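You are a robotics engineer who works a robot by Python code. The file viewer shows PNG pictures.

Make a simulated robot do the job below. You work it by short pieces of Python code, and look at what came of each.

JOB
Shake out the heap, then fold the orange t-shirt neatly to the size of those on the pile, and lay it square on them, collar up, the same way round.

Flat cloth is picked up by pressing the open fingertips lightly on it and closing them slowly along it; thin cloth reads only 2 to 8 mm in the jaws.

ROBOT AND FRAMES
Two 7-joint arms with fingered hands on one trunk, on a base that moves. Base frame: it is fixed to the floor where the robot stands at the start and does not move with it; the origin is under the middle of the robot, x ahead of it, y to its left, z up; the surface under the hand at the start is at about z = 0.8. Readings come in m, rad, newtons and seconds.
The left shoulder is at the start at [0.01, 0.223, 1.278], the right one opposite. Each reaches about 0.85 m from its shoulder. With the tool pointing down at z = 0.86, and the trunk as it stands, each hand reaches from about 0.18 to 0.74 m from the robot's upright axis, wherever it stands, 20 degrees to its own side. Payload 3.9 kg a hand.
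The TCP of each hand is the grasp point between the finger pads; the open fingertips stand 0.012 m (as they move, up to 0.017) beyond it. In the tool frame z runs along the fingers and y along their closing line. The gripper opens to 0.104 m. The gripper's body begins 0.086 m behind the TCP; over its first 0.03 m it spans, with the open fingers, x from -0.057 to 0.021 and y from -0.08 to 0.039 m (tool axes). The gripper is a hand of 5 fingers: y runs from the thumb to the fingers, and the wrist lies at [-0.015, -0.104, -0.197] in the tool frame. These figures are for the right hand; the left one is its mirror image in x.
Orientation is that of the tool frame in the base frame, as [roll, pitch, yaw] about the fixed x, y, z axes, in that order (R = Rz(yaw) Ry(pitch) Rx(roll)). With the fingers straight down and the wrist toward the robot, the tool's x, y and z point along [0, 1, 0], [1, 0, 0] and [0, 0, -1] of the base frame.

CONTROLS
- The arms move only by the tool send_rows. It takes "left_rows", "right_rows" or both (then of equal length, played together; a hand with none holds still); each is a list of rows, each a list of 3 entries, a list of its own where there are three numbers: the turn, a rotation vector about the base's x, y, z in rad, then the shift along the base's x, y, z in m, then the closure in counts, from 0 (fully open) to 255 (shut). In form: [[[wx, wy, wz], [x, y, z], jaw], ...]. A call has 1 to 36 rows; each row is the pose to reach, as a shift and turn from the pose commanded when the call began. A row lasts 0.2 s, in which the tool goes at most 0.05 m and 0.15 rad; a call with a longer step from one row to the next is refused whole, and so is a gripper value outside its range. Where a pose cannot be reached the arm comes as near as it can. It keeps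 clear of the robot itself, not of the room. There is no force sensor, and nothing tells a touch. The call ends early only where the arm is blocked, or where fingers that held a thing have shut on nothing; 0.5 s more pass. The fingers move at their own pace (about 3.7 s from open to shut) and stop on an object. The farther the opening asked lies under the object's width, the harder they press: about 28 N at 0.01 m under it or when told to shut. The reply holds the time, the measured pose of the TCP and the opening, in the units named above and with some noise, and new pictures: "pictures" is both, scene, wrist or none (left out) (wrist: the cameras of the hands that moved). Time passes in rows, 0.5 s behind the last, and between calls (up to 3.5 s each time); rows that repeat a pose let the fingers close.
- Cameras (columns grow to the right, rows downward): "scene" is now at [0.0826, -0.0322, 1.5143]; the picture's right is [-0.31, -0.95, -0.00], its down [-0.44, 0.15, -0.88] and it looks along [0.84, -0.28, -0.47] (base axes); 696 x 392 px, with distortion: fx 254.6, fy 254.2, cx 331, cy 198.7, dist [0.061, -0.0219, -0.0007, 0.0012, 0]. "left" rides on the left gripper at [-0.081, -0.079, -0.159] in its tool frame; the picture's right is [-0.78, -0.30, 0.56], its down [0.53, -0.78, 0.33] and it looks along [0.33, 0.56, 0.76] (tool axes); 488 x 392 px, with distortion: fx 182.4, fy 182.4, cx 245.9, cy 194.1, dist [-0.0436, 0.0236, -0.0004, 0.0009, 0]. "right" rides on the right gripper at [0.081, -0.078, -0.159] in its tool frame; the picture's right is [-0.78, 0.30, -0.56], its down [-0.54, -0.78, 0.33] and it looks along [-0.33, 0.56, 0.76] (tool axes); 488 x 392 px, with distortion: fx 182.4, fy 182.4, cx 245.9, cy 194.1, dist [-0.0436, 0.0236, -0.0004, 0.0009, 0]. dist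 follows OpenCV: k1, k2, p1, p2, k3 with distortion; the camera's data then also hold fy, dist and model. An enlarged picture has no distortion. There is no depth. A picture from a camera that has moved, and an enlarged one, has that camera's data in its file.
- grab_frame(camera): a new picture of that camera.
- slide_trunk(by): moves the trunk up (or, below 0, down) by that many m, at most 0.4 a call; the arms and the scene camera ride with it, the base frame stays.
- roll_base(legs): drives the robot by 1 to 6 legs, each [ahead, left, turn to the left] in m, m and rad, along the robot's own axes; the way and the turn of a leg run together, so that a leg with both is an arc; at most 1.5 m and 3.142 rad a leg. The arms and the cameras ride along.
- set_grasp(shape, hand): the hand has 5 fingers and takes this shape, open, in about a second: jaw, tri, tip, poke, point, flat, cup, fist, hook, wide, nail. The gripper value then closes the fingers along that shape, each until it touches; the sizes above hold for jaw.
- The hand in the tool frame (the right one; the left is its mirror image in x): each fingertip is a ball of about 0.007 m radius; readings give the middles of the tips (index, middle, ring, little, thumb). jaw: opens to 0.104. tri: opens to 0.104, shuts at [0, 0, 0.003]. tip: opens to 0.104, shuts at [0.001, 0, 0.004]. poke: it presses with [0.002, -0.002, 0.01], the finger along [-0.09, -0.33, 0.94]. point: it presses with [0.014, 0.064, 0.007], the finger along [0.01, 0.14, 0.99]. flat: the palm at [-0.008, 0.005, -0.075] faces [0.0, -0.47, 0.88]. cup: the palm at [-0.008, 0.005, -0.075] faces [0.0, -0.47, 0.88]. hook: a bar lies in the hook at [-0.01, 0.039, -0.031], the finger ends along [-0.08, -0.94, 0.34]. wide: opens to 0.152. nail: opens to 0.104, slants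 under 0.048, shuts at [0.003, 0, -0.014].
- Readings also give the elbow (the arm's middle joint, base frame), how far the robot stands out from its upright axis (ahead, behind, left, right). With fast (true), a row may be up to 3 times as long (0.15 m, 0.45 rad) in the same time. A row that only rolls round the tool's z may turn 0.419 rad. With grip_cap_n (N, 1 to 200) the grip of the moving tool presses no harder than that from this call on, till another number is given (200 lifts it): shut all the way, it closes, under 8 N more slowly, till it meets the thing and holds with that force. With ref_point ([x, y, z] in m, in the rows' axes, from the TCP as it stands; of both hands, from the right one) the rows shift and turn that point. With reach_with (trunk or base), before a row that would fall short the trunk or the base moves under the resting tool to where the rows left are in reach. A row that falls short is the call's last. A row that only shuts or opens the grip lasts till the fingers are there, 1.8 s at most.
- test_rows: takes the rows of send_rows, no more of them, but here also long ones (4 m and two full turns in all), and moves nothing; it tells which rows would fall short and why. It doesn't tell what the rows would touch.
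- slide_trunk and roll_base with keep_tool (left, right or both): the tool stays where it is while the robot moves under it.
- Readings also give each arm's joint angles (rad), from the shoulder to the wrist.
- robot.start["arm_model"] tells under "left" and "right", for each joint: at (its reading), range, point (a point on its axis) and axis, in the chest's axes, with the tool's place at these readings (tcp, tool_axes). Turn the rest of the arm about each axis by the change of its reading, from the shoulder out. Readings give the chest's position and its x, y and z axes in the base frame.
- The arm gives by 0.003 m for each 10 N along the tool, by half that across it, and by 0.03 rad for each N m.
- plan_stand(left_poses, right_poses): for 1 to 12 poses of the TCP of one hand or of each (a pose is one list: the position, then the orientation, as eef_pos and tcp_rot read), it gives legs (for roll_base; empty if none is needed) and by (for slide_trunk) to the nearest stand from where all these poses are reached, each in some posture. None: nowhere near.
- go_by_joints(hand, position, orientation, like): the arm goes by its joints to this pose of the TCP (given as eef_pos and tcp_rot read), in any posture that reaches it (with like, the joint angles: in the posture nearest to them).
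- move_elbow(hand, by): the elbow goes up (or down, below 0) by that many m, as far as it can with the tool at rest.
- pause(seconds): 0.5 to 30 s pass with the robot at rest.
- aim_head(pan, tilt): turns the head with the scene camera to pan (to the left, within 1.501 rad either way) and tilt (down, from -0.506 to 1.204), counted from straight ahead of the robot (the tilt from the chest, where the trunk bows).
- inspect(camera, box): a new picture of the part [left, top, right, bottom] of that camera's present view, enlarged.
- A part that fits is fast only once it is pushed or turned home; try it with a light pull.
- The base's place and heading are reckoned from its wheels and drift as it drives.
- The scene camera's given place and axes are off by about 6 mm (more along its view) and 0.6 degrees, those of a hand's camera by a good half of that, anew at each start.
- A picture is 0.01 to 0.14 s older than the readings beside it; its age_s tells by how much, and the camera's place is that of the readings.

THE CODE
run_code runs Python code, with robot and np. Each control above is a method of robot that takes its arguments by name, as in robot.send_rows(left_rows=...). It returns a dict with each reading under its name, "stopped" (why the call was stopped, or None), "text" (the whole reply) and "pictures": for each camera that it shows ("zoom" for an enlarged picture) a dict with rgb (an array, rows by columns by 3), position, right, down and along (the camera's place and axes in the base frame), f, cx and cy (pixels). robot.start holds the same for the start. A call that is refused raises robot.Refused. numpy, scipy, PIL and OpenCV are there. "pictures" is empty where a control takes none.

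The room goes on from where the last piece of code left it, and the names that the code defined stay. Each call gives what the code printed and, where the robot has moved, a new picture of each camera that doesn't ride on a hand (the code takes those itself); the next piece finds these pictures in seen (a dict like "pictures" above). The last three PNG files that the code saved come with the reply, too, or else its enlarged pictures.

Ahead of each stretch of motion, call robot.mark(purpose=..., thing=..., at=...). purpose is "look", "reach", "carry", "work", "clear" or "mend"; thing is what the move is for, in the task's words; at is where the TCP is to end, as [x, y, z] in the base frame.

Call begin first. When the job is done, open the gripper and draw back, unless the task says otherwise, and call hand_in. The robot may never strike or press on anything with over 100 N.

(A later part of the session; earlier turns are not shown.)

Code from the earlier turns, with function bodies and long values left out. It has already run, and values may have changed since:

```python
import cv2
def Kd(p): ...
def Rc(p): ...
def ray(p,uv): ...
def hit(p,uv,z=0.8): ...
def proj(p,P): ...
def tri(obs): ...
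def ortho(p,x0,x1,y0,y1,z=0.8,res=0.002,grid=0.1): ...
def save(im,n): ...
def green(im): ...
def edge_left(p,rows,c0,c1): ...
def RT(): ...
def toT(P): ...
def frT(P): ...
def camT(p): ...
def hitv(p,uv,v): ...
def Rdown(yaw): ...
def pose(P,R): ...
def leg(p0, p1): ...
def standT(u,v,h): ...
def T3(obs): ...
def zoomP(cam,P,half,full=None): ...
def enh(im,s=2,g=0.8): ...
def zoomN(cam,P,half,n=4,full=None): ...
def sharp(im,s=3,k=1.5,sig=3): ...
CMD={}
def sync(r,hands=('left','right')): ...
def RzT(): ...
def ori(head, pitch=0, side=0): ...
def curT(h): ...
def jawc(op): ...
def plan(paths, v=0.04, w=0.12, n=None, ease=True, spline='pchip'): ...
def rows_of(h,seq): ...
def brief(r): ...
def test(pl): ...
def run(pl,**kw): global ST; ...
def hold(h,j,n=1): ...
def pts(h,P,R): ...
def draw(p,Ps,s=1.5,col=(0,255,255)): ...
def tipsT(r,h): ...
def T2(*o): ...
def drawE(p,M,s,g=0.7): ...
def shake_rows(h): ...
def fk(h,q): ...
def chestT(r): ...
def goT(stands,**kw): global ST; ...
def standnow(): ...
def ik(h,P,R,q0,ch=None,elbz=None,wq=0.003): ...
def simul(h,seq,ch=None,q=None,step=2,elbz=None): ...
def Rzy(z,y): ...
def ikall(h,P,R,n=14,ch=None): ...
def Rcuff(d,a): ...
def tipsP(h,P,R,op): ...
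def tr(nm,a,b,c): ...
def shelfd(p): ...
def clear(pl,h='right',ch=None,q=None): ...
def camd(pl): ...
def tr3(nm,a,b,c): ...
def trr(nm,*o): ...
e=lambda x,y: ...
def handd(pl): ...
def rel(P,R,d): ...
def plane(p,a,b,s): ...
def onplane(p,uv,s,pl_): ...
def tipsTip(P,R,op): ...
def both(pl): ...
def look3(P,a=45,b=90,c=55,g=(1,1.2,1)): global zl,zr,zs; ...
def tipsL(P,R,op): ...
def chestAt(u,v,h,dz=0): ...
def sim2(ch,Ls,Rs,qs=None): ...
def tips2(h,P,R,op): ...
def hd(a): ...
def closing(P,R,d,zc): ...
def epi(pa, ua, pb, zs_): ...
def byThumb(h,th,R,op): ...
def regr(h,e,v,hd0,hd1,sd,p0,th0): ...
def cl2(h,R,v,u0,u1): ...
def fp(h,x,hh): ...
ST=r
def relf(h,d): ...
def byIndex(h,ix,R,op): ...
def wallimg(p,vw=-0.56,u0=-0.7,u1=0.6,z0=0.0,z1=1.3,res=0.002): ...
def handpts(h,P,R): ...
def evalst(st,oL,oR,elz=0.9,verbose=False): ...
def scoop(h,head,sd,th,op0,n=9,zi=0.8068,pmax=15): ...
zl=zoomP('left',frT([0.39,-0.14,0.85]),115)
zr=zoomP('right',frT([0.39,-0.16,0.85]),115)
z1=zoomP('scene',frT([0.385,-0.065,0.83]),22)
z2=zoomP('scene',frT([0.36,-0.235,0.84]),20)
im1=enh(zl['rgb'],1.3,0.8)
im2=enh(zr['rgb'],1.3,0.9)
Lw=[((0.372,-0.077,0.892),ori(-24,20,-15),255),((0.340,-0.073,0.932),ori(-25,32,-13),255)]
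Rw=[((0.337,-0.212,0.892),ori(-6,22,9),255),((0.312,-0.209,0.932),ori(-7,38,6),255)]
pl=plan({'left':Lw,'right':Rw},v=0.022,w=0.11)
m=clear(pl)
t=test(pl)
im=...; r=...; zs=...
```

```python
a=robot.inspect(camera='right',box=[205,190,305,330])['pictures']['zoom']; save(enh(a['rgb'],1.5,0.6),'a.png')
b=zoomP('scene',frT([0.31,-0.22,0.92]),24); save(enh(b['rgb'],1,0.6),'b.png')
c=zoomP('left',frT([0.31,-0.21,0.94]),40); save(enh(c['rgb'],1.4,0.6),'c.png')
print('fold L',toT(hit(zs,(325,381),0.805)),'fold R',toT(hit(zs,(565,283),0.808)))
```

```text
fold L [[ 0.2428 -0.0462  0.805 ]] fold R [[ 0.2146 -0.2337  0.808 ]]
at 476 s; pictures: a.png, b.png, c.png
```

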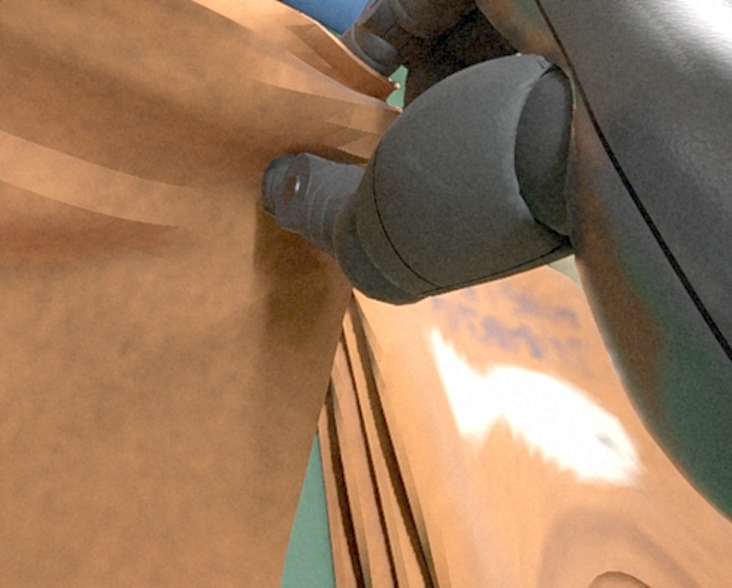

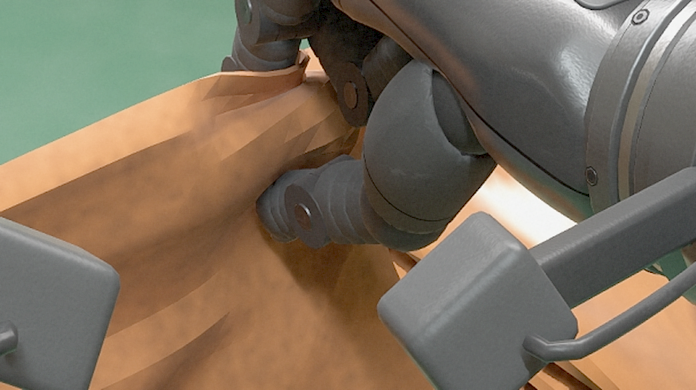

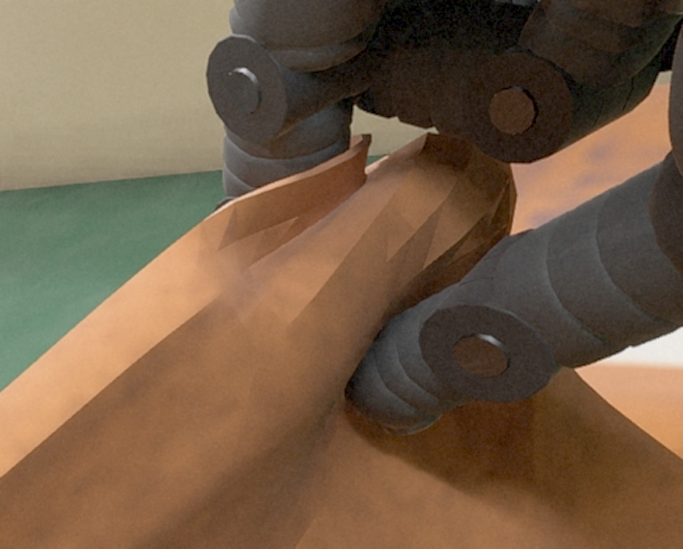

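```python
Lw=[((0.325,-0.072,0.99),ori(-26,44,-12),255),((0.345,-0.073,1.048),ori(-27,54,-12),255)]
Rw=[((0.308,-0.210,0.99),ori(-8,52,3),255),((0.342,-0.212,1.048),ori(-9,63,0),255)]
pl=plan({'left':Lw,'right':Rw},v=0.022,w=0.1)
m=clear(pl); t=test(pl); hs=min(shelfd(x) for h in pl for P,R,_ in pl[h] for x in handpts(h,P,R)); print(t['text'][:60],camd(pl),hs)
if 'short' not in t['text'] and m[0]>0.085 and m[1]>0.085 and camd(pl)>0.068 and hs>0.04:
    robot.mark(purpose='carry',thing='folded orange t-shirt',at=frT(Rw[-1][0]).tolist())
    r=run(pl)
    zs=zoomP('scene',frT([0.33,-0.14,0.92]),85); save(enh(zs['rgb'],1,0.8),'a.png')
    pL=robot.grab_frame(camera='left')['pictures']['left']; pr=robot.grab_frame(camera='right')['pictures']['right']
    save(enh(pL['rgb'],2,0.9),'b.png'); save(enh(pr['rgb'],2,0.9),'c.png')
```

```text
right shelf dist elbow/forearm/cam, wall dist elbow [0.308 0.155 0.187 0.212] last elbow [-0.14 -0.31  0.94]
8 rows: every row is in reach
every row is in reach
left fingertips at the last pose, as n 0.08329948666626819 0.05642078406111506
left T [ 0.3445 -0.0731  1.0488] open 0.005 elbow [0.23 0.36 0.97] q [1.389, 0.356, -1.166, 1.906, -0.101, -1.208, 1.319]
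right T [ 0.3412 -0.2113  1.0484] open 0.0024 elbow [-0.14 -0.31  0.94] q [1.107, 0.768, -0.831, 1.902, -0.131, -0.677, 1.168]
t 478.4 stopped None chest [-0.201  0.186  1.073] [-0.19, 0.202]
at 479 s; pictures: scene, a.png, b.png, c.png
```

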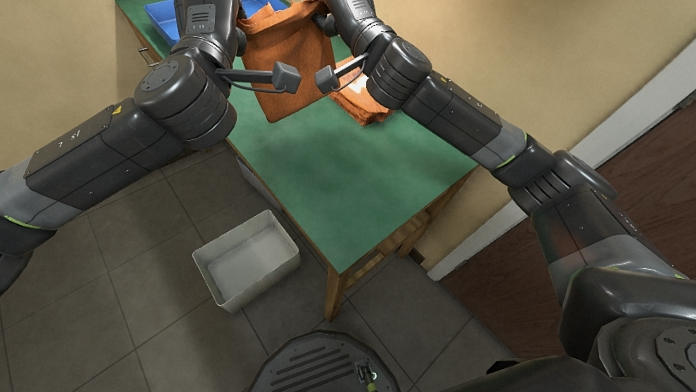

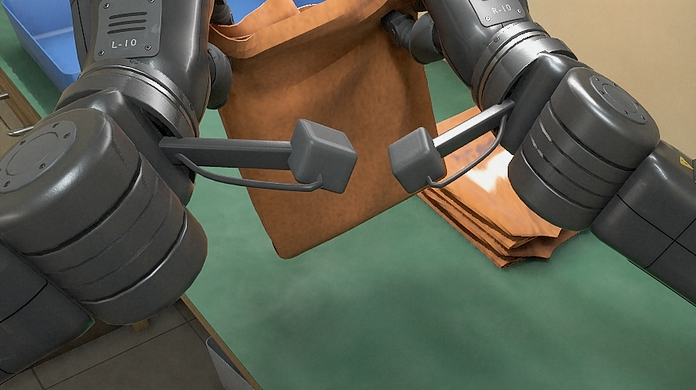

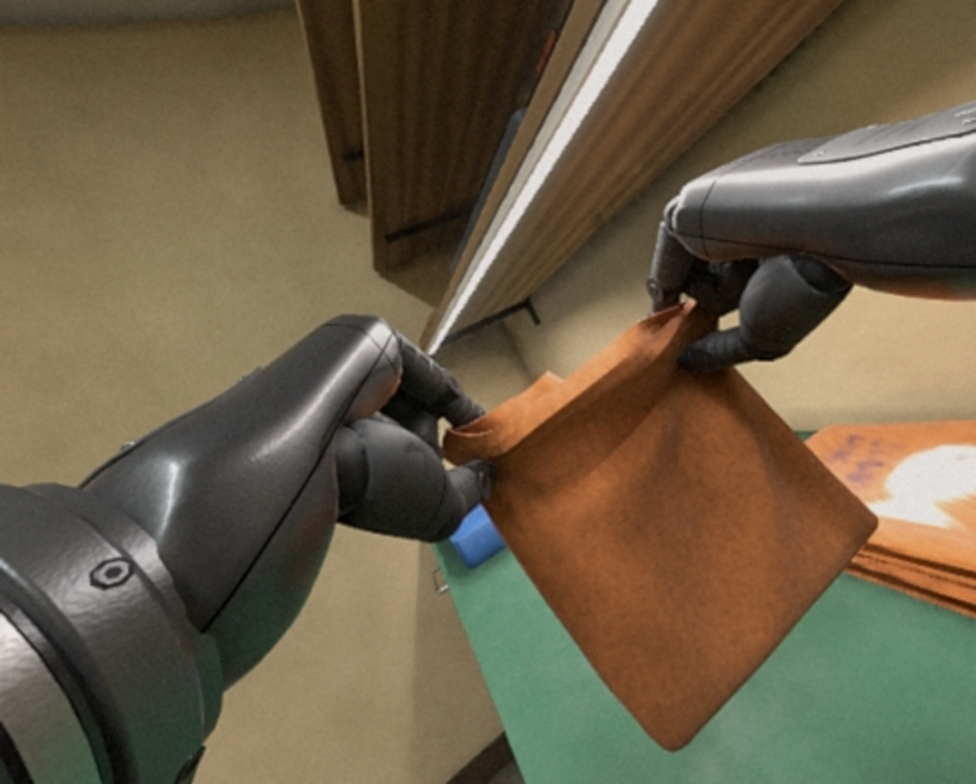

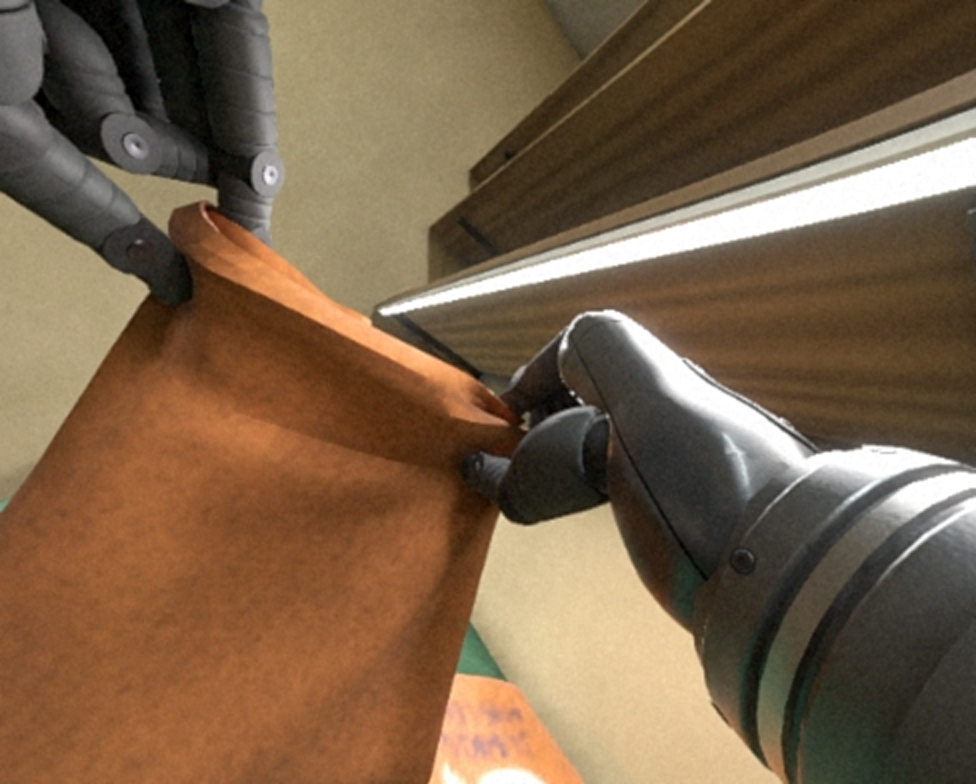

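```python
print('bottom L',T2((pL,(672,749),2),(zs,(284,258),1)))
pc=camT(pL)
def rayT(p,uv):
    a=toT(hit(p,uv,0.8))[0]; o=toT(p['position']); d=a-o; return o,d/np.linalg.norm(d)
o,d=rayT(pL,(877/2,524/2))
for u_ in (0.33,0.34,0.35,0.36): print(o+d*(u_-o[0])/d[0])
o,d=rayT(zs,(402,200))
for u_ in (0.33,0.34,0.35,0.36): print(o+d*(u_-o[0])/d[0])
print('pile far-left top corner',toT(hit(pL,(822/2,426/2),0.838)),'far right',toT(hit(pr,(510/2,683/2),0.838)))
```

```text
bottom L (array([ 0.3417, -0.0767,  0.865 ]), array([0.0071, 0.0071]))
[ 0.33   -0.2835  0.8738]
[ 0.34   -0.2982  0.8615]
[ 0.35   -0.3129  0.8492]
[ 0.36   -0.3277  0.8369]
[ 0.33   -0.2008  0.8875]
[ 0.34   -0.2084  0.8787]
[ 0.35   -0.2159  0.8698]
[ 0.36   -0.2235  0.8609]
pile far-left top corner [[ 0.4775 -0.4925  0.838 ]] far right [[ 0.4787 -0.4874  0.838 ]]
at 479 s; pictures: none, as the robot has not moved
```

```python
Lw=[((0.515,-0.098,1.048),ori(-27,58,-12),255)]
Rw=[((0.515,-0.236,1.026),ori(-9,63,0),255)]
pl=plan({'left':Lw,'right':Rw},v=0.028,w=0.1)
m=clear(pl); t=test(pl); hs=min(shelfd(x) for h in pl for P,R,_ in pl[h] for x in handpts(h,P,R)); print(t['text'][:60],camd(pl),hs,len(pl['left']))
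print('top of hands',[handpts(h,*pl[h][-1][:2])[:,2].max().round(3) for h in pl],[ (k,v.round(3)) for h in pl for k,v in pts(h,*pl[h][-1][:2]).items()])
if 'short' not in t['text'] and m[0]>0.085 and m[1]>0.085 and camd(pl)>0.068 and hs>0.04:
    robot.mark(purpose='carry',thing='folded orange t-shirt',at=frT([0.47,-0.456,1.02]).tolist())
    r=run(pl)
    pL=robot.grab_frame(camera='left')['pictures']['left']; pr=robot.grab_frame(camera='right')['pictures']['right']
    zs=zoomP('scene',frT([0.5,-0.16,0.92]),70); save(enh(zs['rgb'],1,0.8),'a.png')
    save(enh(pL['rgb'],2,0.9),'b.png'); save(enh(pr['rgb'],2,0.9),'c.png')
```

```text
right shelf dist elbow/forearm/cam, wall dist elbow [0.265 0.153 0.187 0.241] last elbow [-0.   -0.22  0.96]
8 rows: every row is in reach
every row is in reach
left fingertips at the last pose, as n 0.08555248034524024 0.05808745072778221 8
top of hands [np.float64(1.14), np.float64(1.112)] [('wrist', array([0.348, 0.05 , 1.06 ])), ('cam', array([ 0.326, -0.054,  1.072])), ('wrist', array([ 0.293, -0.216,  1.023])), ('cam', array([ 0.352, -0.128,  1.028]))]
left T [ 0.5143 -0.0973  1.0482] open 0.005 elbow [0.23 0.33 0.99] q [1.459, 0.269, -1.127, 1.237, -0.178, -0.625, 1.381]
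right T [ 0.514  -0.2343  1.0268] open 0.0024 elbow [-0.01 -0.22  0.95] q [1.312, 0.302, -0.812, 1.026, -0.309, -0.255, 1.143]
t 482.1 stopped None chest [-0.199  0.186  1.072] [-0.19, 0.202]
at 482 s; pictures: scene, a.png, b.png, c.png
```

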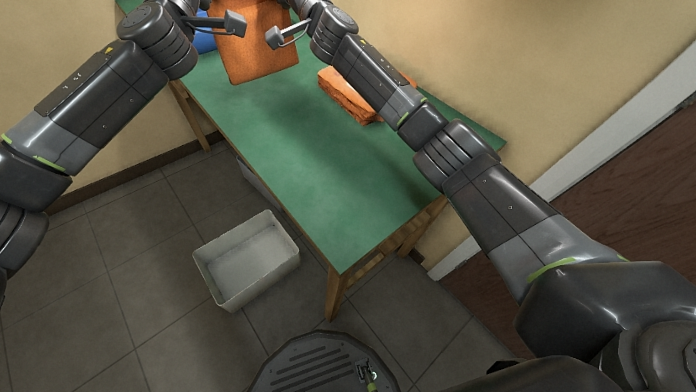

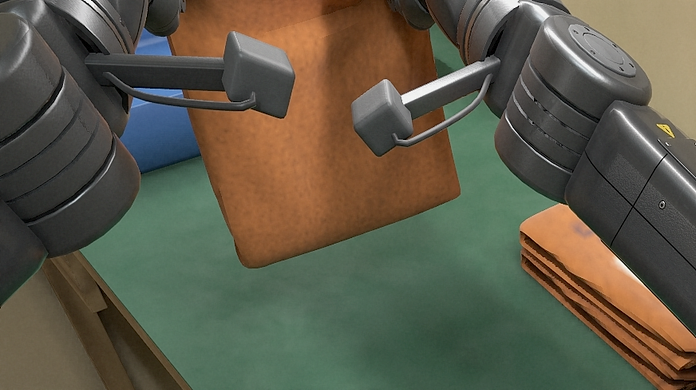

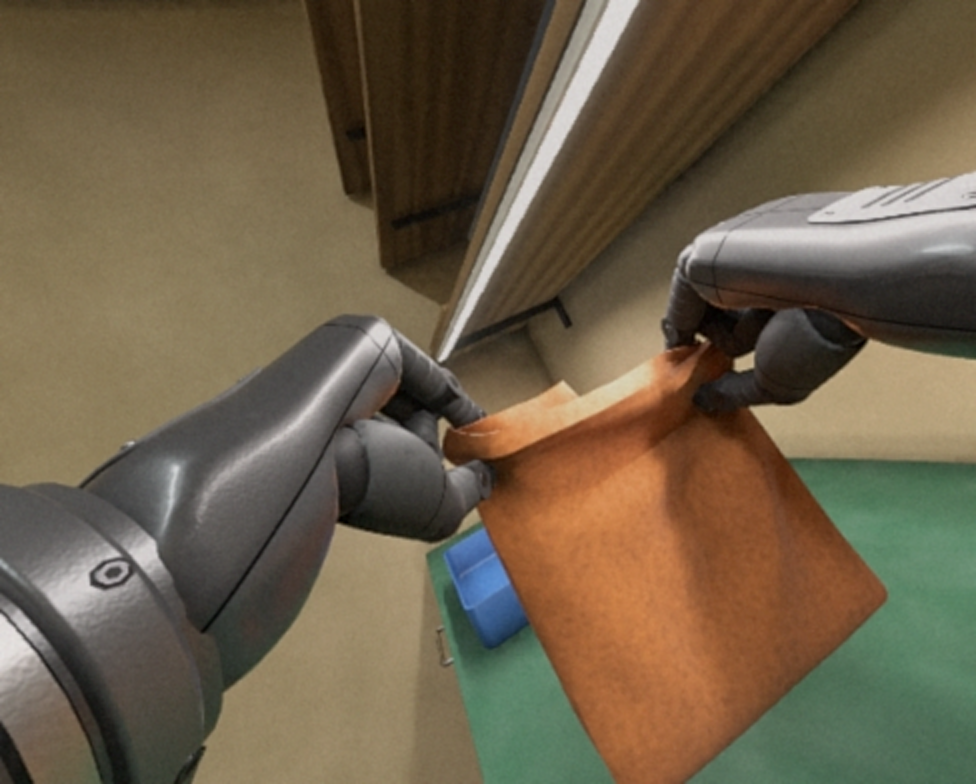

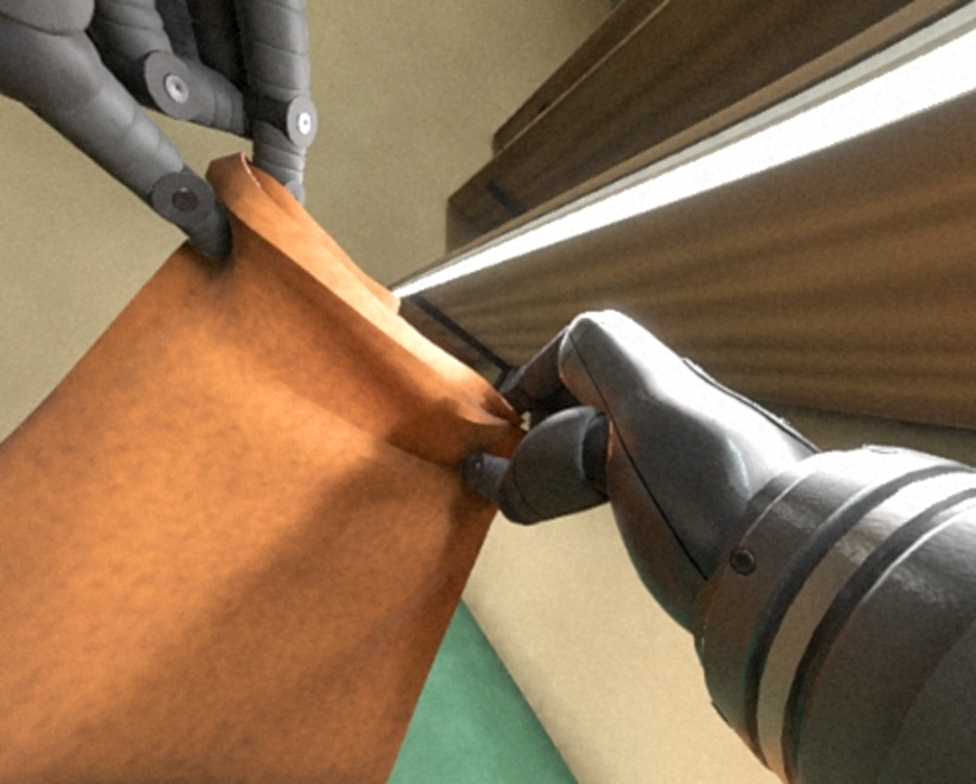

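```python
print('bottom R',T2((pL,(886,597),2),(zs,(460,196),1)))
for nm,p,uv in (('L scene',zs,(247,267)),('R scene',zs,(459,197)),('R left',pL,(443,298.5))):
    o,d=rayT(p,uv); print(nm,[(o+d*(u_-o[0])/d[0]).round(3).tolist() for u_ in (0.50,0.515,0.53)])
```

```text
bottom R (array([ 0.4734, -0.2389,  0.8876]), array([0.002, 0.002]))
L scene [[0.5, -0.062, 0.874], [0.515, -0.067, 0.865], [0.53, -0.071, 0.855]]
R scene [[0.5, -0.253, 0.868], [0.515, -0.263, 0.858], [0.53, -0.272, 0.848]]
R left [[0.5, -0.274, 0.856], [0.515, -0.293, 0.838], [0.53, -0.311, 0.819]]
at 482 s; pictures: none, as the robot has not moved
```

```python
robot.mark(purpose='carry',thing='folded orange t-shirt',at=frT([0.445,-0.425,1.026]).tolist())
r=goT([(-0.268,0.105,-22),(-0.282,0.0,-22)]); CMD['left'][2]=255.;CMD['right'][2]=255.
print(r['text'][:80])
s=robot.grab_frame(camera='scene')['pictures']['scene']
pL=robot.grab_frame(camera='left')['pictures']['left']; pr=robot.grab_frame(camera='right')['pictures']['right']
zs=zoomP('scene',frT([0.37,-0.39,0.85]),60,s); save(enh(zs['rgb'],1,0.9),'a.png')
save(enh(pL['rgb'],2,0.9),'b.png'); save(enh(pr['rgb'],2,0.9),'c.png')
```

```text
left T [ 0.4436 -0.2805  1.048 ] open 0.005 elbow [0.16 0.14 0.99] q [1.457, 0.267, -1.127, 1.239, -0.178, -0.627, 1.381]
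right T [ 0.4449 -0.4175  1.0266] open 0.0024 elbow [-0.08 -0.41  0.95] q [1.312, 0.3, -0.81, 1.021, -0.311, -0.251, 1.143]
t 485.1 stopped None chest [-0.271 -0.002  1.072] [-0.189, 0.202]
stand [ -0.2859   0.0067 -22.0589]
time: 485.1
left_eef_pos: [0.6967, -0.4447, 1.048]
left_tcp_rot: [2.12, 0.114, 0
at 486 s; pictures: scene, a.png, b.png, c.png
```

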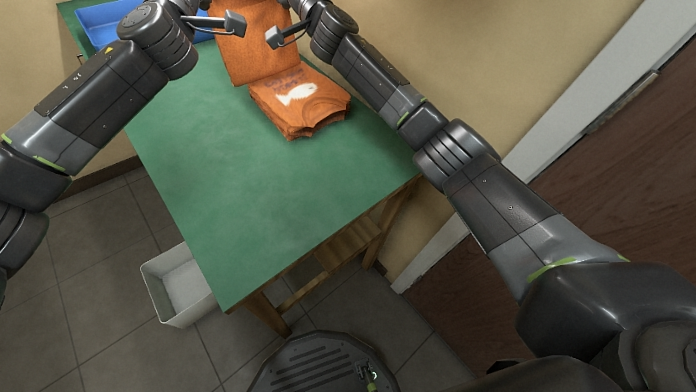

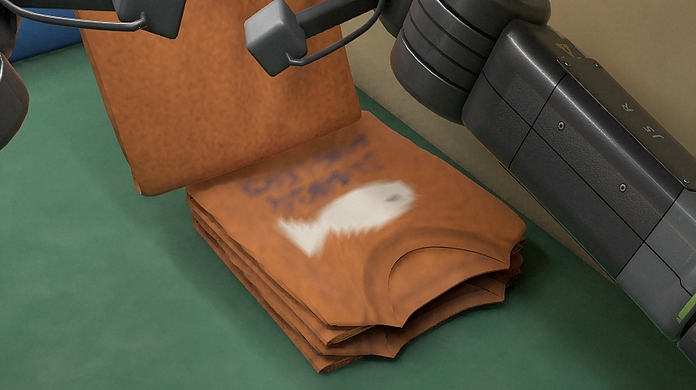

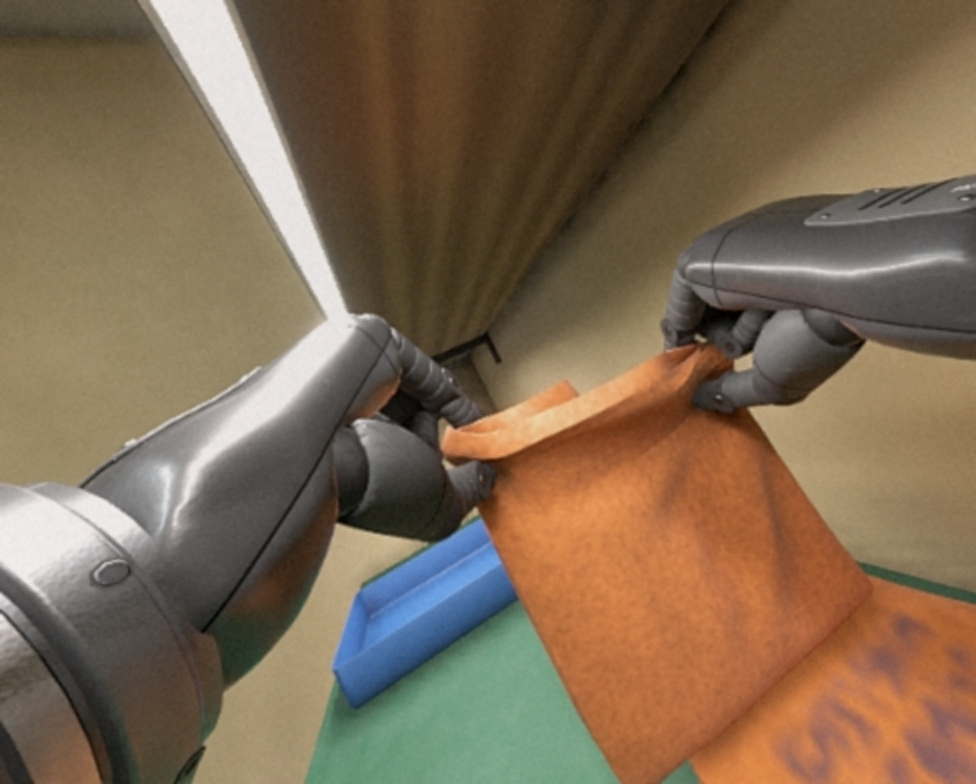

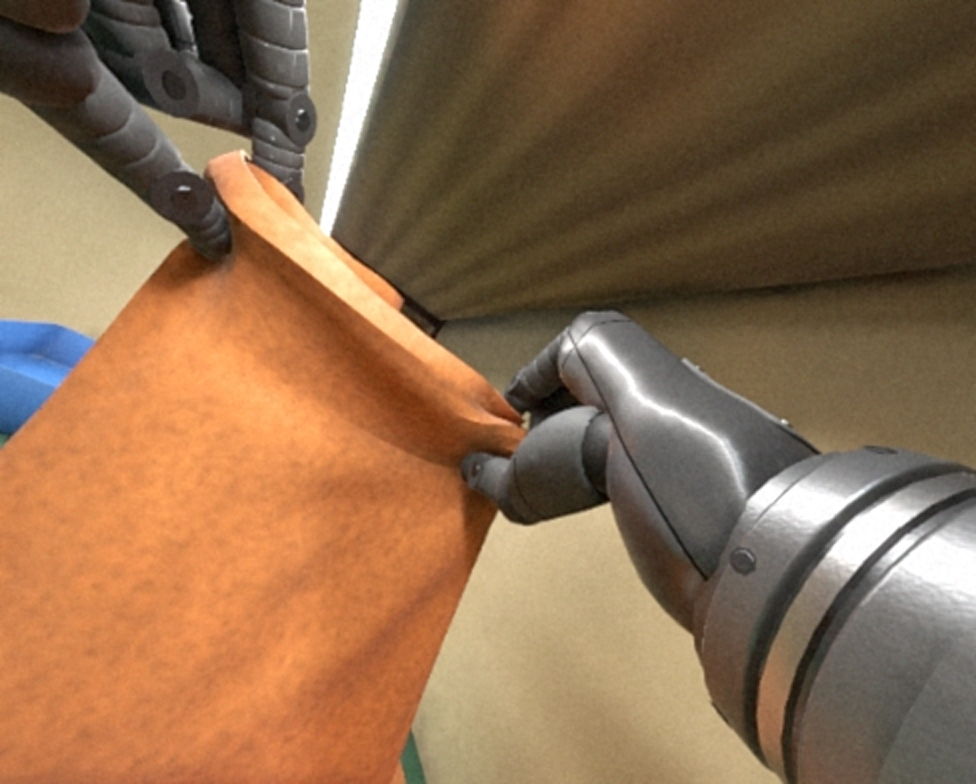

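```python
save(ortho(camT(zs),0.2,0.55,-0.56,-0.22,0.838,0.0005,0.05),'a.png')
pL=robot.grab_frame(camera='left')['pictures']['left']
save(ortho(camT(pL),0.3,0.55,-0.56,-0.22,0.838,0.0005,0.05),'b.png')
zc=robot.inspect(camera='scene',box=[195,285,255,325])['pictures']['zoom']; save(zc['rgb'],'c.png')
print(toT(hit(zs,(320,372),0.803)),toT(hit(zs,(193,228),0.803)))
```

```text
[[ 0.2597 -0.2874  0.803 ]] [[ 0.4649 -0.2922  0.803 ]]
at 487 s; pictures: a.png, b.png, c.png
```

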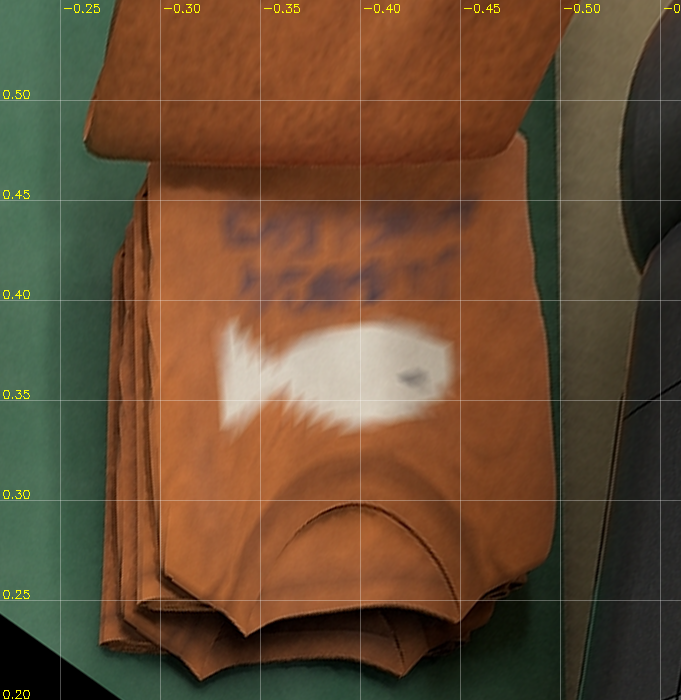

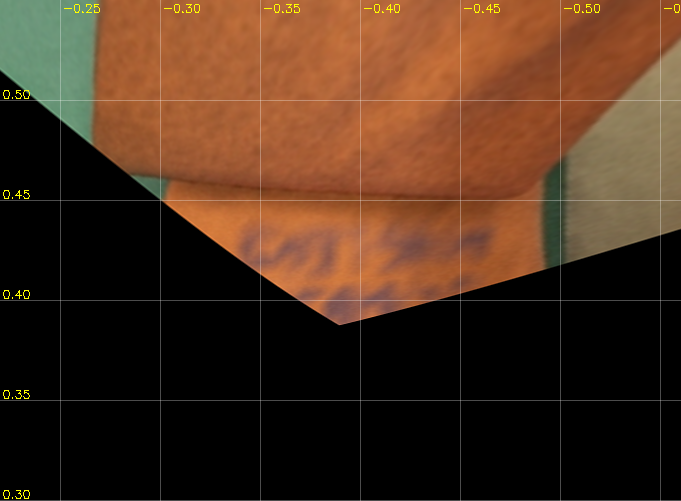

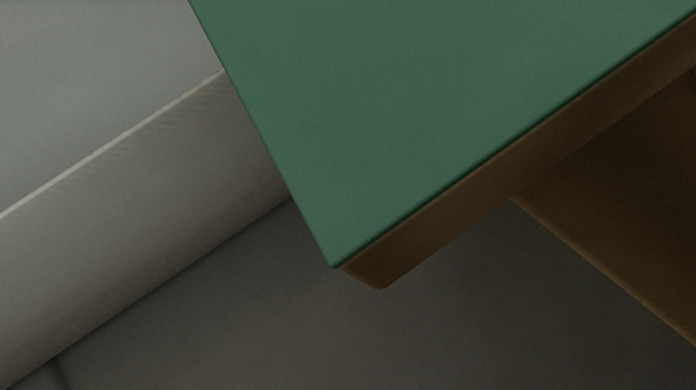

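```python
def layway(ue=0.482):
    Lw=[((0.480,-0.319,1.044),ori(-27,58,-12),255),((0.468,-0.319,1.029),ori(-27,57,-12),255),((ue-0.045,-0.320,1.010),ori(-27,55,-12),255),((ue-0.09,-0.322,0.966),ori(-27,50,-12),255),((ue-0.135,-0.323,0.921),ori(-27,44,-12),255)]
    Rw=[((0.478,-0.457,1.022),ori(-13,63,0),255),((0.467,-0.457,1.007),ori(-13,62,0),255),((ue-0.042,-0.458,0.990),ori(-12,60,0),255),((ue-0.081,-0.460,0.952),ori(-10,56,0),255),((ue-0.119,-0.461,0.914),ori(-9,52,0),255)]
    return Lw,Rw
Lw,Rw=layway()
pl=plan({'left':Lw,'right':Rw},v=0.016,w=0.1)
m=clear(pl); t=test(pl); hs=min(shelfd(x) for h in pl for P,R,_ in pl[h] for x in handpts(h,P,R)); print(t['text'][:300],camd(pl),hs,len(pl['left']))
print('hand v',min(handpts('right',P,R)[:,1].min() for P,R,_ in pl['right']))
q=simul('right',pl['right']+[((0.33,-0.462,0.88),ori(-8,45,0),255),((0.305,-0.463,0.858),ori(-8,38,0),255)],step=2)
```

```text
right shelf dist elbow/forearm/cam, wall dist elbow [0.251 0.197 0.167 0.081] last elbow [-0.16 -0.47  0.92]
17 rows: every row is in reach
every row is in reach
left fingertips at the last pose, as now bent (base frame): [[0.594, -0.46, 0.924], [0.577, -0.41, 0.959], [0.589, -0.396, 0.96], [0.596, -0.385, 0.96], [0.594, -0.447, 0.916]]
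right fingertips at the last pose, as now bent (base frame): [[0.57, -0.593, 0.918], [0.515, -0.574,  0.08374421031099326 0.05030909529751515 17
hand v -0.5147420282548709
[ 0.455 -0.427  1.027] err 0.0000 elb [-0.06 -0.4   0.96] [ 1.33  0.26 -0.77  0.92 -0.35 -0.2   1.14]
[ 0.476 -0.453  1.024] err 0.0000 elb [-0.04 -0.37  0.97] [ 1.38  0.14 -0.6   0.67 -0.49 -0.08  1.1 ]
[ 0.47  -0.457  1.011] err 0.0000 elb [-0.05 -0.37  0.96] [ 1.34  0.15 -0.59  0.72 -0.49 -0.11  1.09]
[ 0.448 -0.458  0.995] err 0.0000 elb [-0.07 -0.4   0.95] [ 1.29  0.27 -0.73  0.9  -0.34 -0.2   1.1 ]
[ 0.427 -0.459  0.979] err 0.0000 elb [-0.09 -0.42  0.94] [ 1.25  0.37 -0.81  1.03 -0.25 -0.26  1.1 ]
[ 0.409 -0.46   0.96 ] err 0.0000 elb [-0.11 -0.44  0.93] [ 1.22  0.44 -0.86  1.12 -0.18 -0.28  1.1 ]
[ 0.391 -0.46   0.942] err 0.0000 elb [-0.13 -0.45  0.93] [ 1.19  0.51 -0.89  1.2  -0.14 -0.31  1.1 ]
[ 0.373 -0.461  0.924] err 0.0000 elb [-0.15 -0.46  0.92] [ 1.16  0.56 -0.91  1.28 -0.1  -0.33  1.1 ]
[ 0.363 -0.461  0.914] err 0.0000 elb [-0.16 -0.47  0.92] [ 1.14  0.59 -0.92  1.31 -0.09 -0.34  1.1 ]
[ 0.305 -0.463  0.858] err 0.0000 elb [-0.2  -0.51  0.96] [ 1.22  0.79 -1.17  1.49  0.27 -0.46  1.01]
at 487 s; pictures: scene
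```

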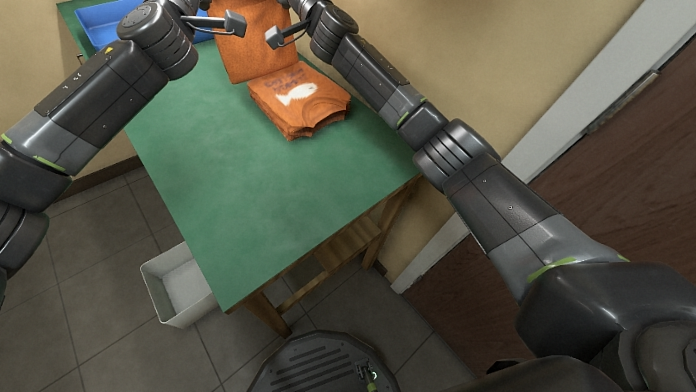

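```python
q0=np.array(ST['right_joint angles']); P,R,_=curT('right')
for ez in (0.93,0.92,0.91):
    q=q0.copy()
    for k in range(6): q,e,el=ik('right',P,R,q,None,ez)
    print(ez,el.round(3),q.round(2))
    simul('right',pl['right']+[((0.33,-0.462,0.88),ori(-8,45,0),255),((0.305,-0.463,0.858),ori(-8,38,0),255),((0.28,-0.463,0.865),ori(-8,15,0),255)],q=q,step=6)
```

```text
0.93 [-0.068 -0.389  0.935] [ 1.25  0.23 -0.61  1.02 -0.07 -0.22  0.71]
[ 0.455 -0.427  1.027] err 0.0000 elb [-0.06 -0.38  0.95] [ 1.28  0.2  -0.6   0.92 -0.08 -0.18  0.71]
[ 0.448 -0.458  0.995] err 0.0000 elb [-0.07 -0.39  0.93] [ 1.24  0.21 -0.55  0.9  -0.09 -0.19  0.67]
[ 0.391 -0.46   0.942] err 0.0000 elb [-0.13 -0.43  0.9 ] [ 1.1   0.43 -0.68  1.2   0.08 -0.3   0.7 ]
[ 0.305 -0.463  0.858] err 0.0000 elb [-0.2  -0.48  0.91] [ 1.03  0.7  -0.85  1.49  0.4  -0.52  0.66]
[ 0.28  -0.463  0.865] err 0.0000 elb [-0.17 -0.49  0.96] [ 1.25  0.68 -0.91  1.42  0.84 -0.97  0.37]
0.92 [-0.066 -0.381  0.929] [ 1.23  0.2  -0.54  1.02  0.04 -0.22  0.53]
[ 0.455 -0.427  1.027] err 0.0000 elb [-0.06 -0.38  0.94] [ 1.27  0.18 -0.54  0.92  0.04 -0.18  0.53]
[ 0.448 -0.458  0.995] err 0.0000 elb [-0.06 -0.38  0.93] [ 1.23  0.19 -0.48  0.9   0.02 -0.18  0.5 ]
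[ 0.391 -0.46   0.942] err 0.0000 elb [-0.12 -0.42  0.89] [ 1.07  0.39 -0.59  1.2   0.18 -0.31  0.52]
[ 0.305 -0.463  0.858] err 0.0000 elb [-0.2  -0.47  0.89] [ 0.96  0.64 -0.72  1.49  0.44 -0.56  0.51]
[ 0.28  -0.463  0.865] err 0.0000 elb [-0.16 -0.48  0.94] [ 1.18  0.63 -0.78  1.42  0.79 -1.03  0.31]
0.91 [-0.063 -0.372  0.924] [ 1.21  0.17 -0.46  1.02  0.15 -0.23  0.36]
[ 0.455 -0.427  1.027] err 0.0000 elb [-0.06 -0.37  0.94] [ 1.25  0.15 -0.47  0.92  0.15 -0.18  0.35]
[ 0.448 -0.458  0.995] err 0.0000 elb [-0.06 -0.37  0.93] [ 1.21  0.16 -0.42  0.9   0.13 -0.19  0.32]
[ 0.391 -0.46   0.942] err 0.0000 elb [-0.12 -0.41  0.89] [ 1.04  0.34 -0.5   1.2   0.27 -0.32  0.35]
[ 0.305 -0.463  0.858] err 0.0000 elb [-0.19 -0.45  0.87] [ 0.9   0.58 -0.58  1.49  0.47 -0.6   0.36]
[ 0.28  -0.463  0.865] err 0.0000 elb [-0.16 -0.47  0.92] [ 1.12  0.57 -0.65  1.42  0.73 -1.09  0.24]
at 487 s; pictures: none, as the robot has not moved
```

```python
robot.mark(purpose='carry',thing='folded orange t-shirt onto the pile',at=frT([0.305,-0.463,0.858]).tolist())
r=robot.move_elbow(hand='right',by=-0.035); ST=r; brief(r)
Lw,Rw=layway()
pl=plan({'left':Lw[:4],'right':Rw[:4]},v=0.016,w=0.1)
m=clear(pl); t=test(pl); print(t['text'][:60],camd(pl),len(pl['left']))
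if 'short' not in t['text'] and m[0]>0.085 and m[1]>0.085 and m[3]>0.11 and camd(pl)>0.068:
    r=run(pl)
    s=robot.grab_frame(camera='scene')['pictures']['scene']
    pL=robot.grab_frame(camera='left')['pictures']['left']; pr=robot.grab_frame(camera='right')['pictures']['right']
    zs=zoomP('scene',frT([0.40,-0.39,0.87]),55,s); save(enh(zs['rgb'],1,0.8),'a.png')
    save(enh(pL['rgb'],2,0.9),'b.png'); save(enh(pr['rgb'],2,0.9),'c.png')
```

```text
left T [ 0.4436 -0.2803  1.0481] open 0.005 elbow [0.16 0.14 0.99] q [1.459, 0.267, -1.127, 1.239, -0.178, -0.627, 1.381]
right T [ 0.445  -0.4177  1.0267] open 0.0024 elbow [-0.07 -0.37  0.92] q [1.208, 0.161, -0.456, 1.023, 0.15, -0.236, 0.34]
t 488.3 stopped None chest [-0.271 -0.002  1.072] [-0.189, 0.202]
right shelf dist elbow/forearm/cam, wall dist elbow [0.256 0.197 0.167 0.146] last elbow [-0.11 -0.4   0.89]
13 rows: every row is in reach
every row is in reach
left fingertips at the last pose, as n 0.08383182512151484 13
left T [ 0.3916 -0.3223  0.9657] open 0.005 elbow [0.14 0.11 0.96] q [1.349, 0.169, -1.155, 1.269, -0.182, -0.754, 1.36]
right T [ 0.4006 -0.4606  0.9513] open 0.0024 elbow [-0.11 -0.4   0.89] q [1.058, 0.29, -0.45, 1.162, 0.272, -0.314, 0.271]
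t 491.8 stopped None chest [-0.272 -0.002  1.072] [-0.189, 0.202]
at 492 s; pictures: scene, a.png, b.png, c.png
```

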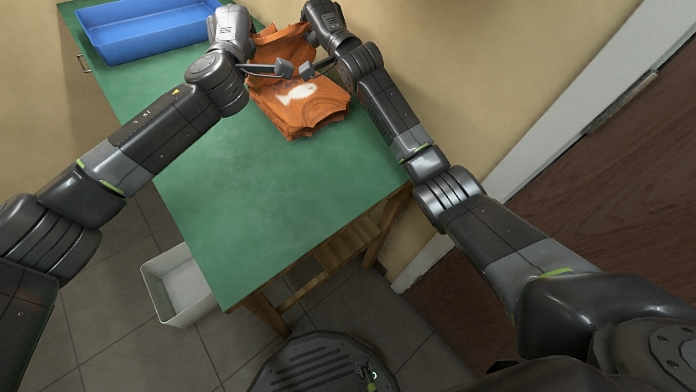

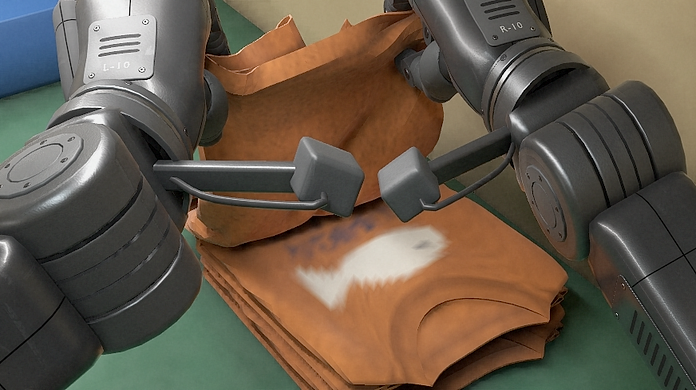

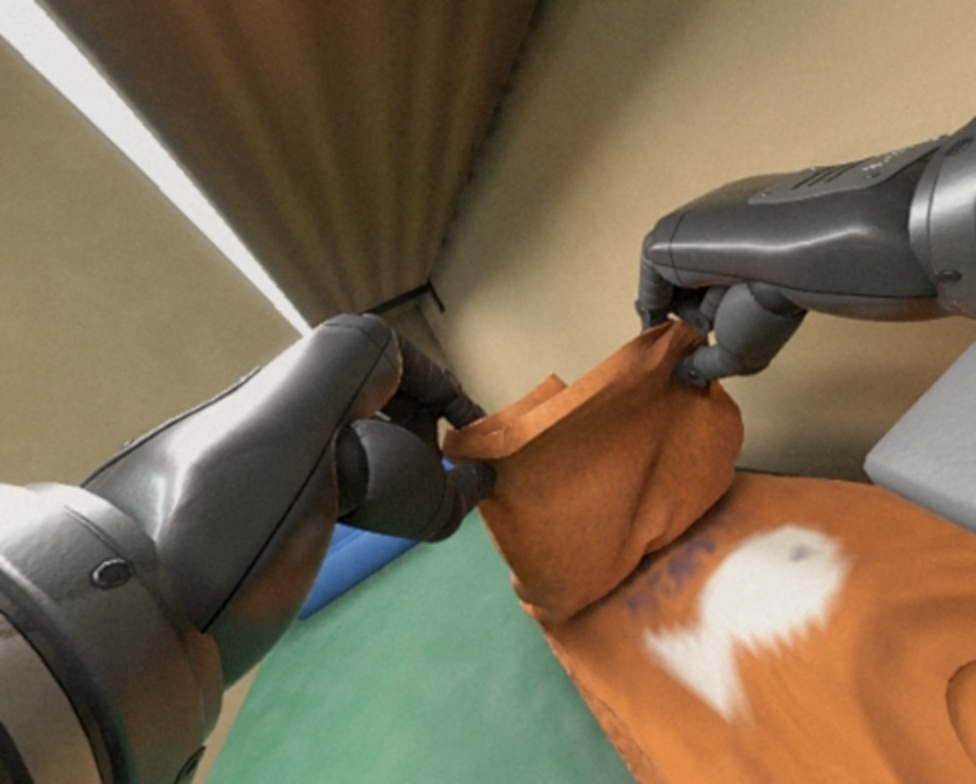

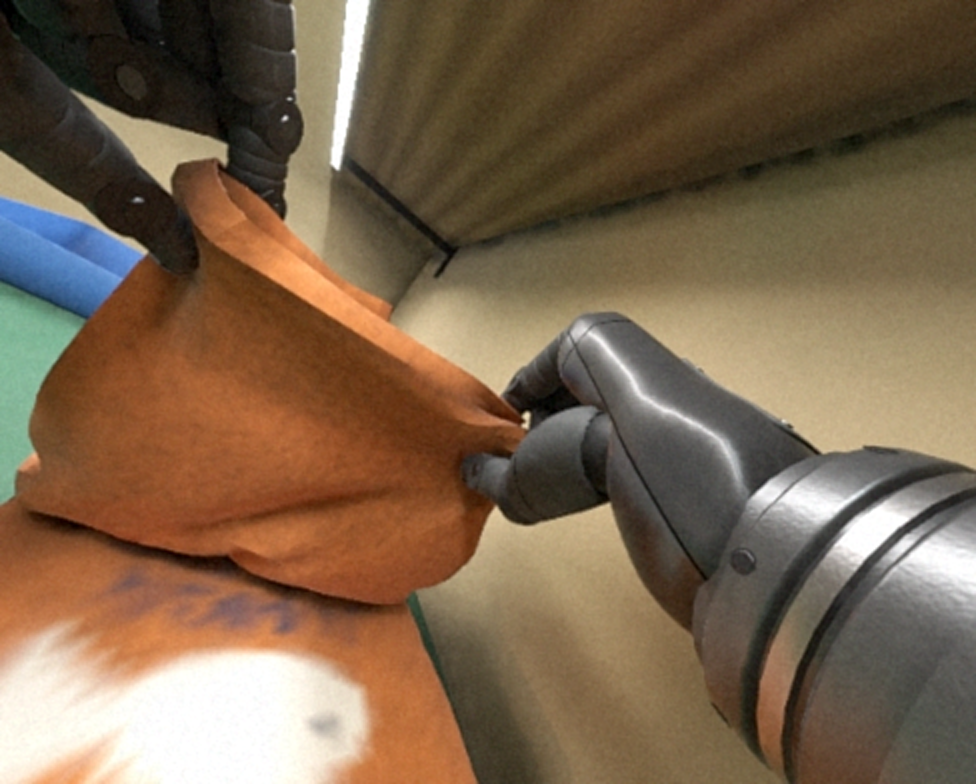

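```python
a=zoomP('scene',frT([0.45,-0.305,0.85]),16); save(enh(a['rgb'],1,0.55),'a.png')
b=zoomP('left',frT([0.45,-0.305,0.85]),28); save(enh(b['rgb'],1.3,0.6),'b.png')
c=zoomP('right',frT([0.45,-0.305,0.86]),24); save(enh(c['rgb'],1.3,0.6),'c.png')
```

```text
at 492 s; pictures: a.png, b.png, c.png
```

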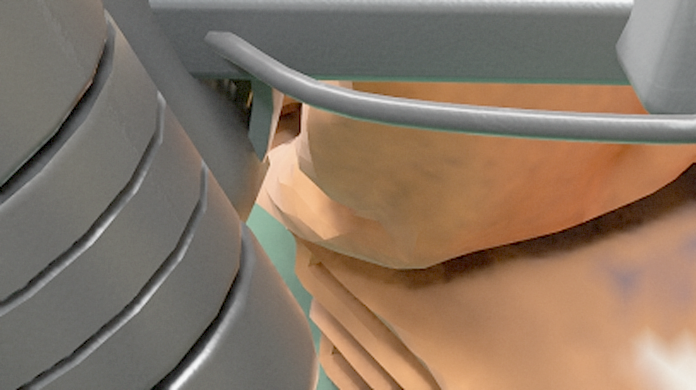

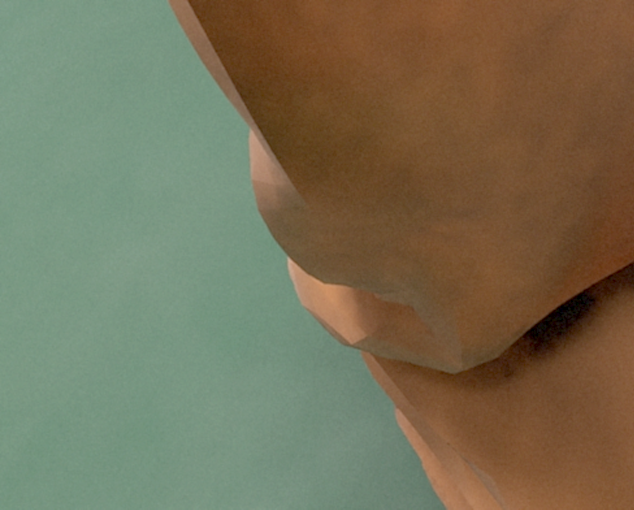

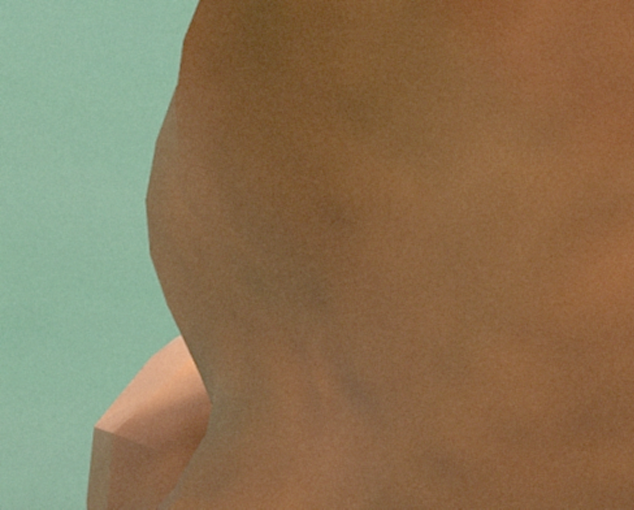

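```python
Lw=[((0.347,-0.323,0.928),ori(-27,46,-12),255),((0.308,-0.324,0.893),ori(-27,42,-12),255)]
Rw=[((0.362,-0.461,0.919),ori(-10,54,0),255),((0.330,-0.462,0.890),ori(-9,50,0),255)]
pl=plan({'left':Lw,'right':Rw},v=0.016,w=0.1)
m=clear(pl); t=test(pl); print(t['text'][:60],camd(pl),len(pl['left']))
print([(k,v.round(3)) for h in pl for k,v in pts(h,*pl[h][-1][:2]).items()])
if 'short' not in t['text'] and m[0]>0.085 and m[1]>0.085 and m[3]>0.10 and camd(pl)>0.068:
    r=run(pl)
    s=robot.grab_frame(camera='scene')['pictures']['scene']
    pL=robot.grab_frame(camera='left')['pictures']['left']; pr=robot.grab_frame(camera='right')['pictures']['right']
    zs=zoomP('scene',frT([0.37,-0.39,0.87]),50,s); save(enh(zs['rgb'],1,0.8),'a.png')
    save(enh(pL['rgb'],2,0.9),'b.png'); save(enh(pr['rgb'],2,0.9),'c.png')
```

```text
right shelf dist elbow/forearm/cam, wall dist elbow [0.358 0.247 0.229 0.128] last elbow [-0.18 -0.42  0.85]
9 rows: every row is in reach
every row is in reach
left fingertips at the last pose, as n 0.08749446048266044 9
[('wrist', array([ 0.151, -0.182,  0.964])), ('cam', array([ 0.132, -0.286,  0.968])), ('wrist', array([ 0.113, -0.443,  0.937])), ('cam', array([ 0.172, -0.355,  0.932]))]
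left T [ 0.3077 -0.3245  0.8932] open 0.0046 elbow [0.13 0.12 0.92] q [1.227, 0.169, -1.223, 1.487, -0.169, -0.988, 1.379]
right T [ 0.3292 -0.462   0.8897] open 0.0024 elbow [-0.18 -0.42  0.85] q [0.841, 0.442, -0.435, 1.445, 0.33, -0.431, 0.298]
t 494.0 stopped None chest [-0.273 -0.002  1.072] [-0.189, 0.202]
at 494 s; pictures: scene, a.png, b.png, c.png
```

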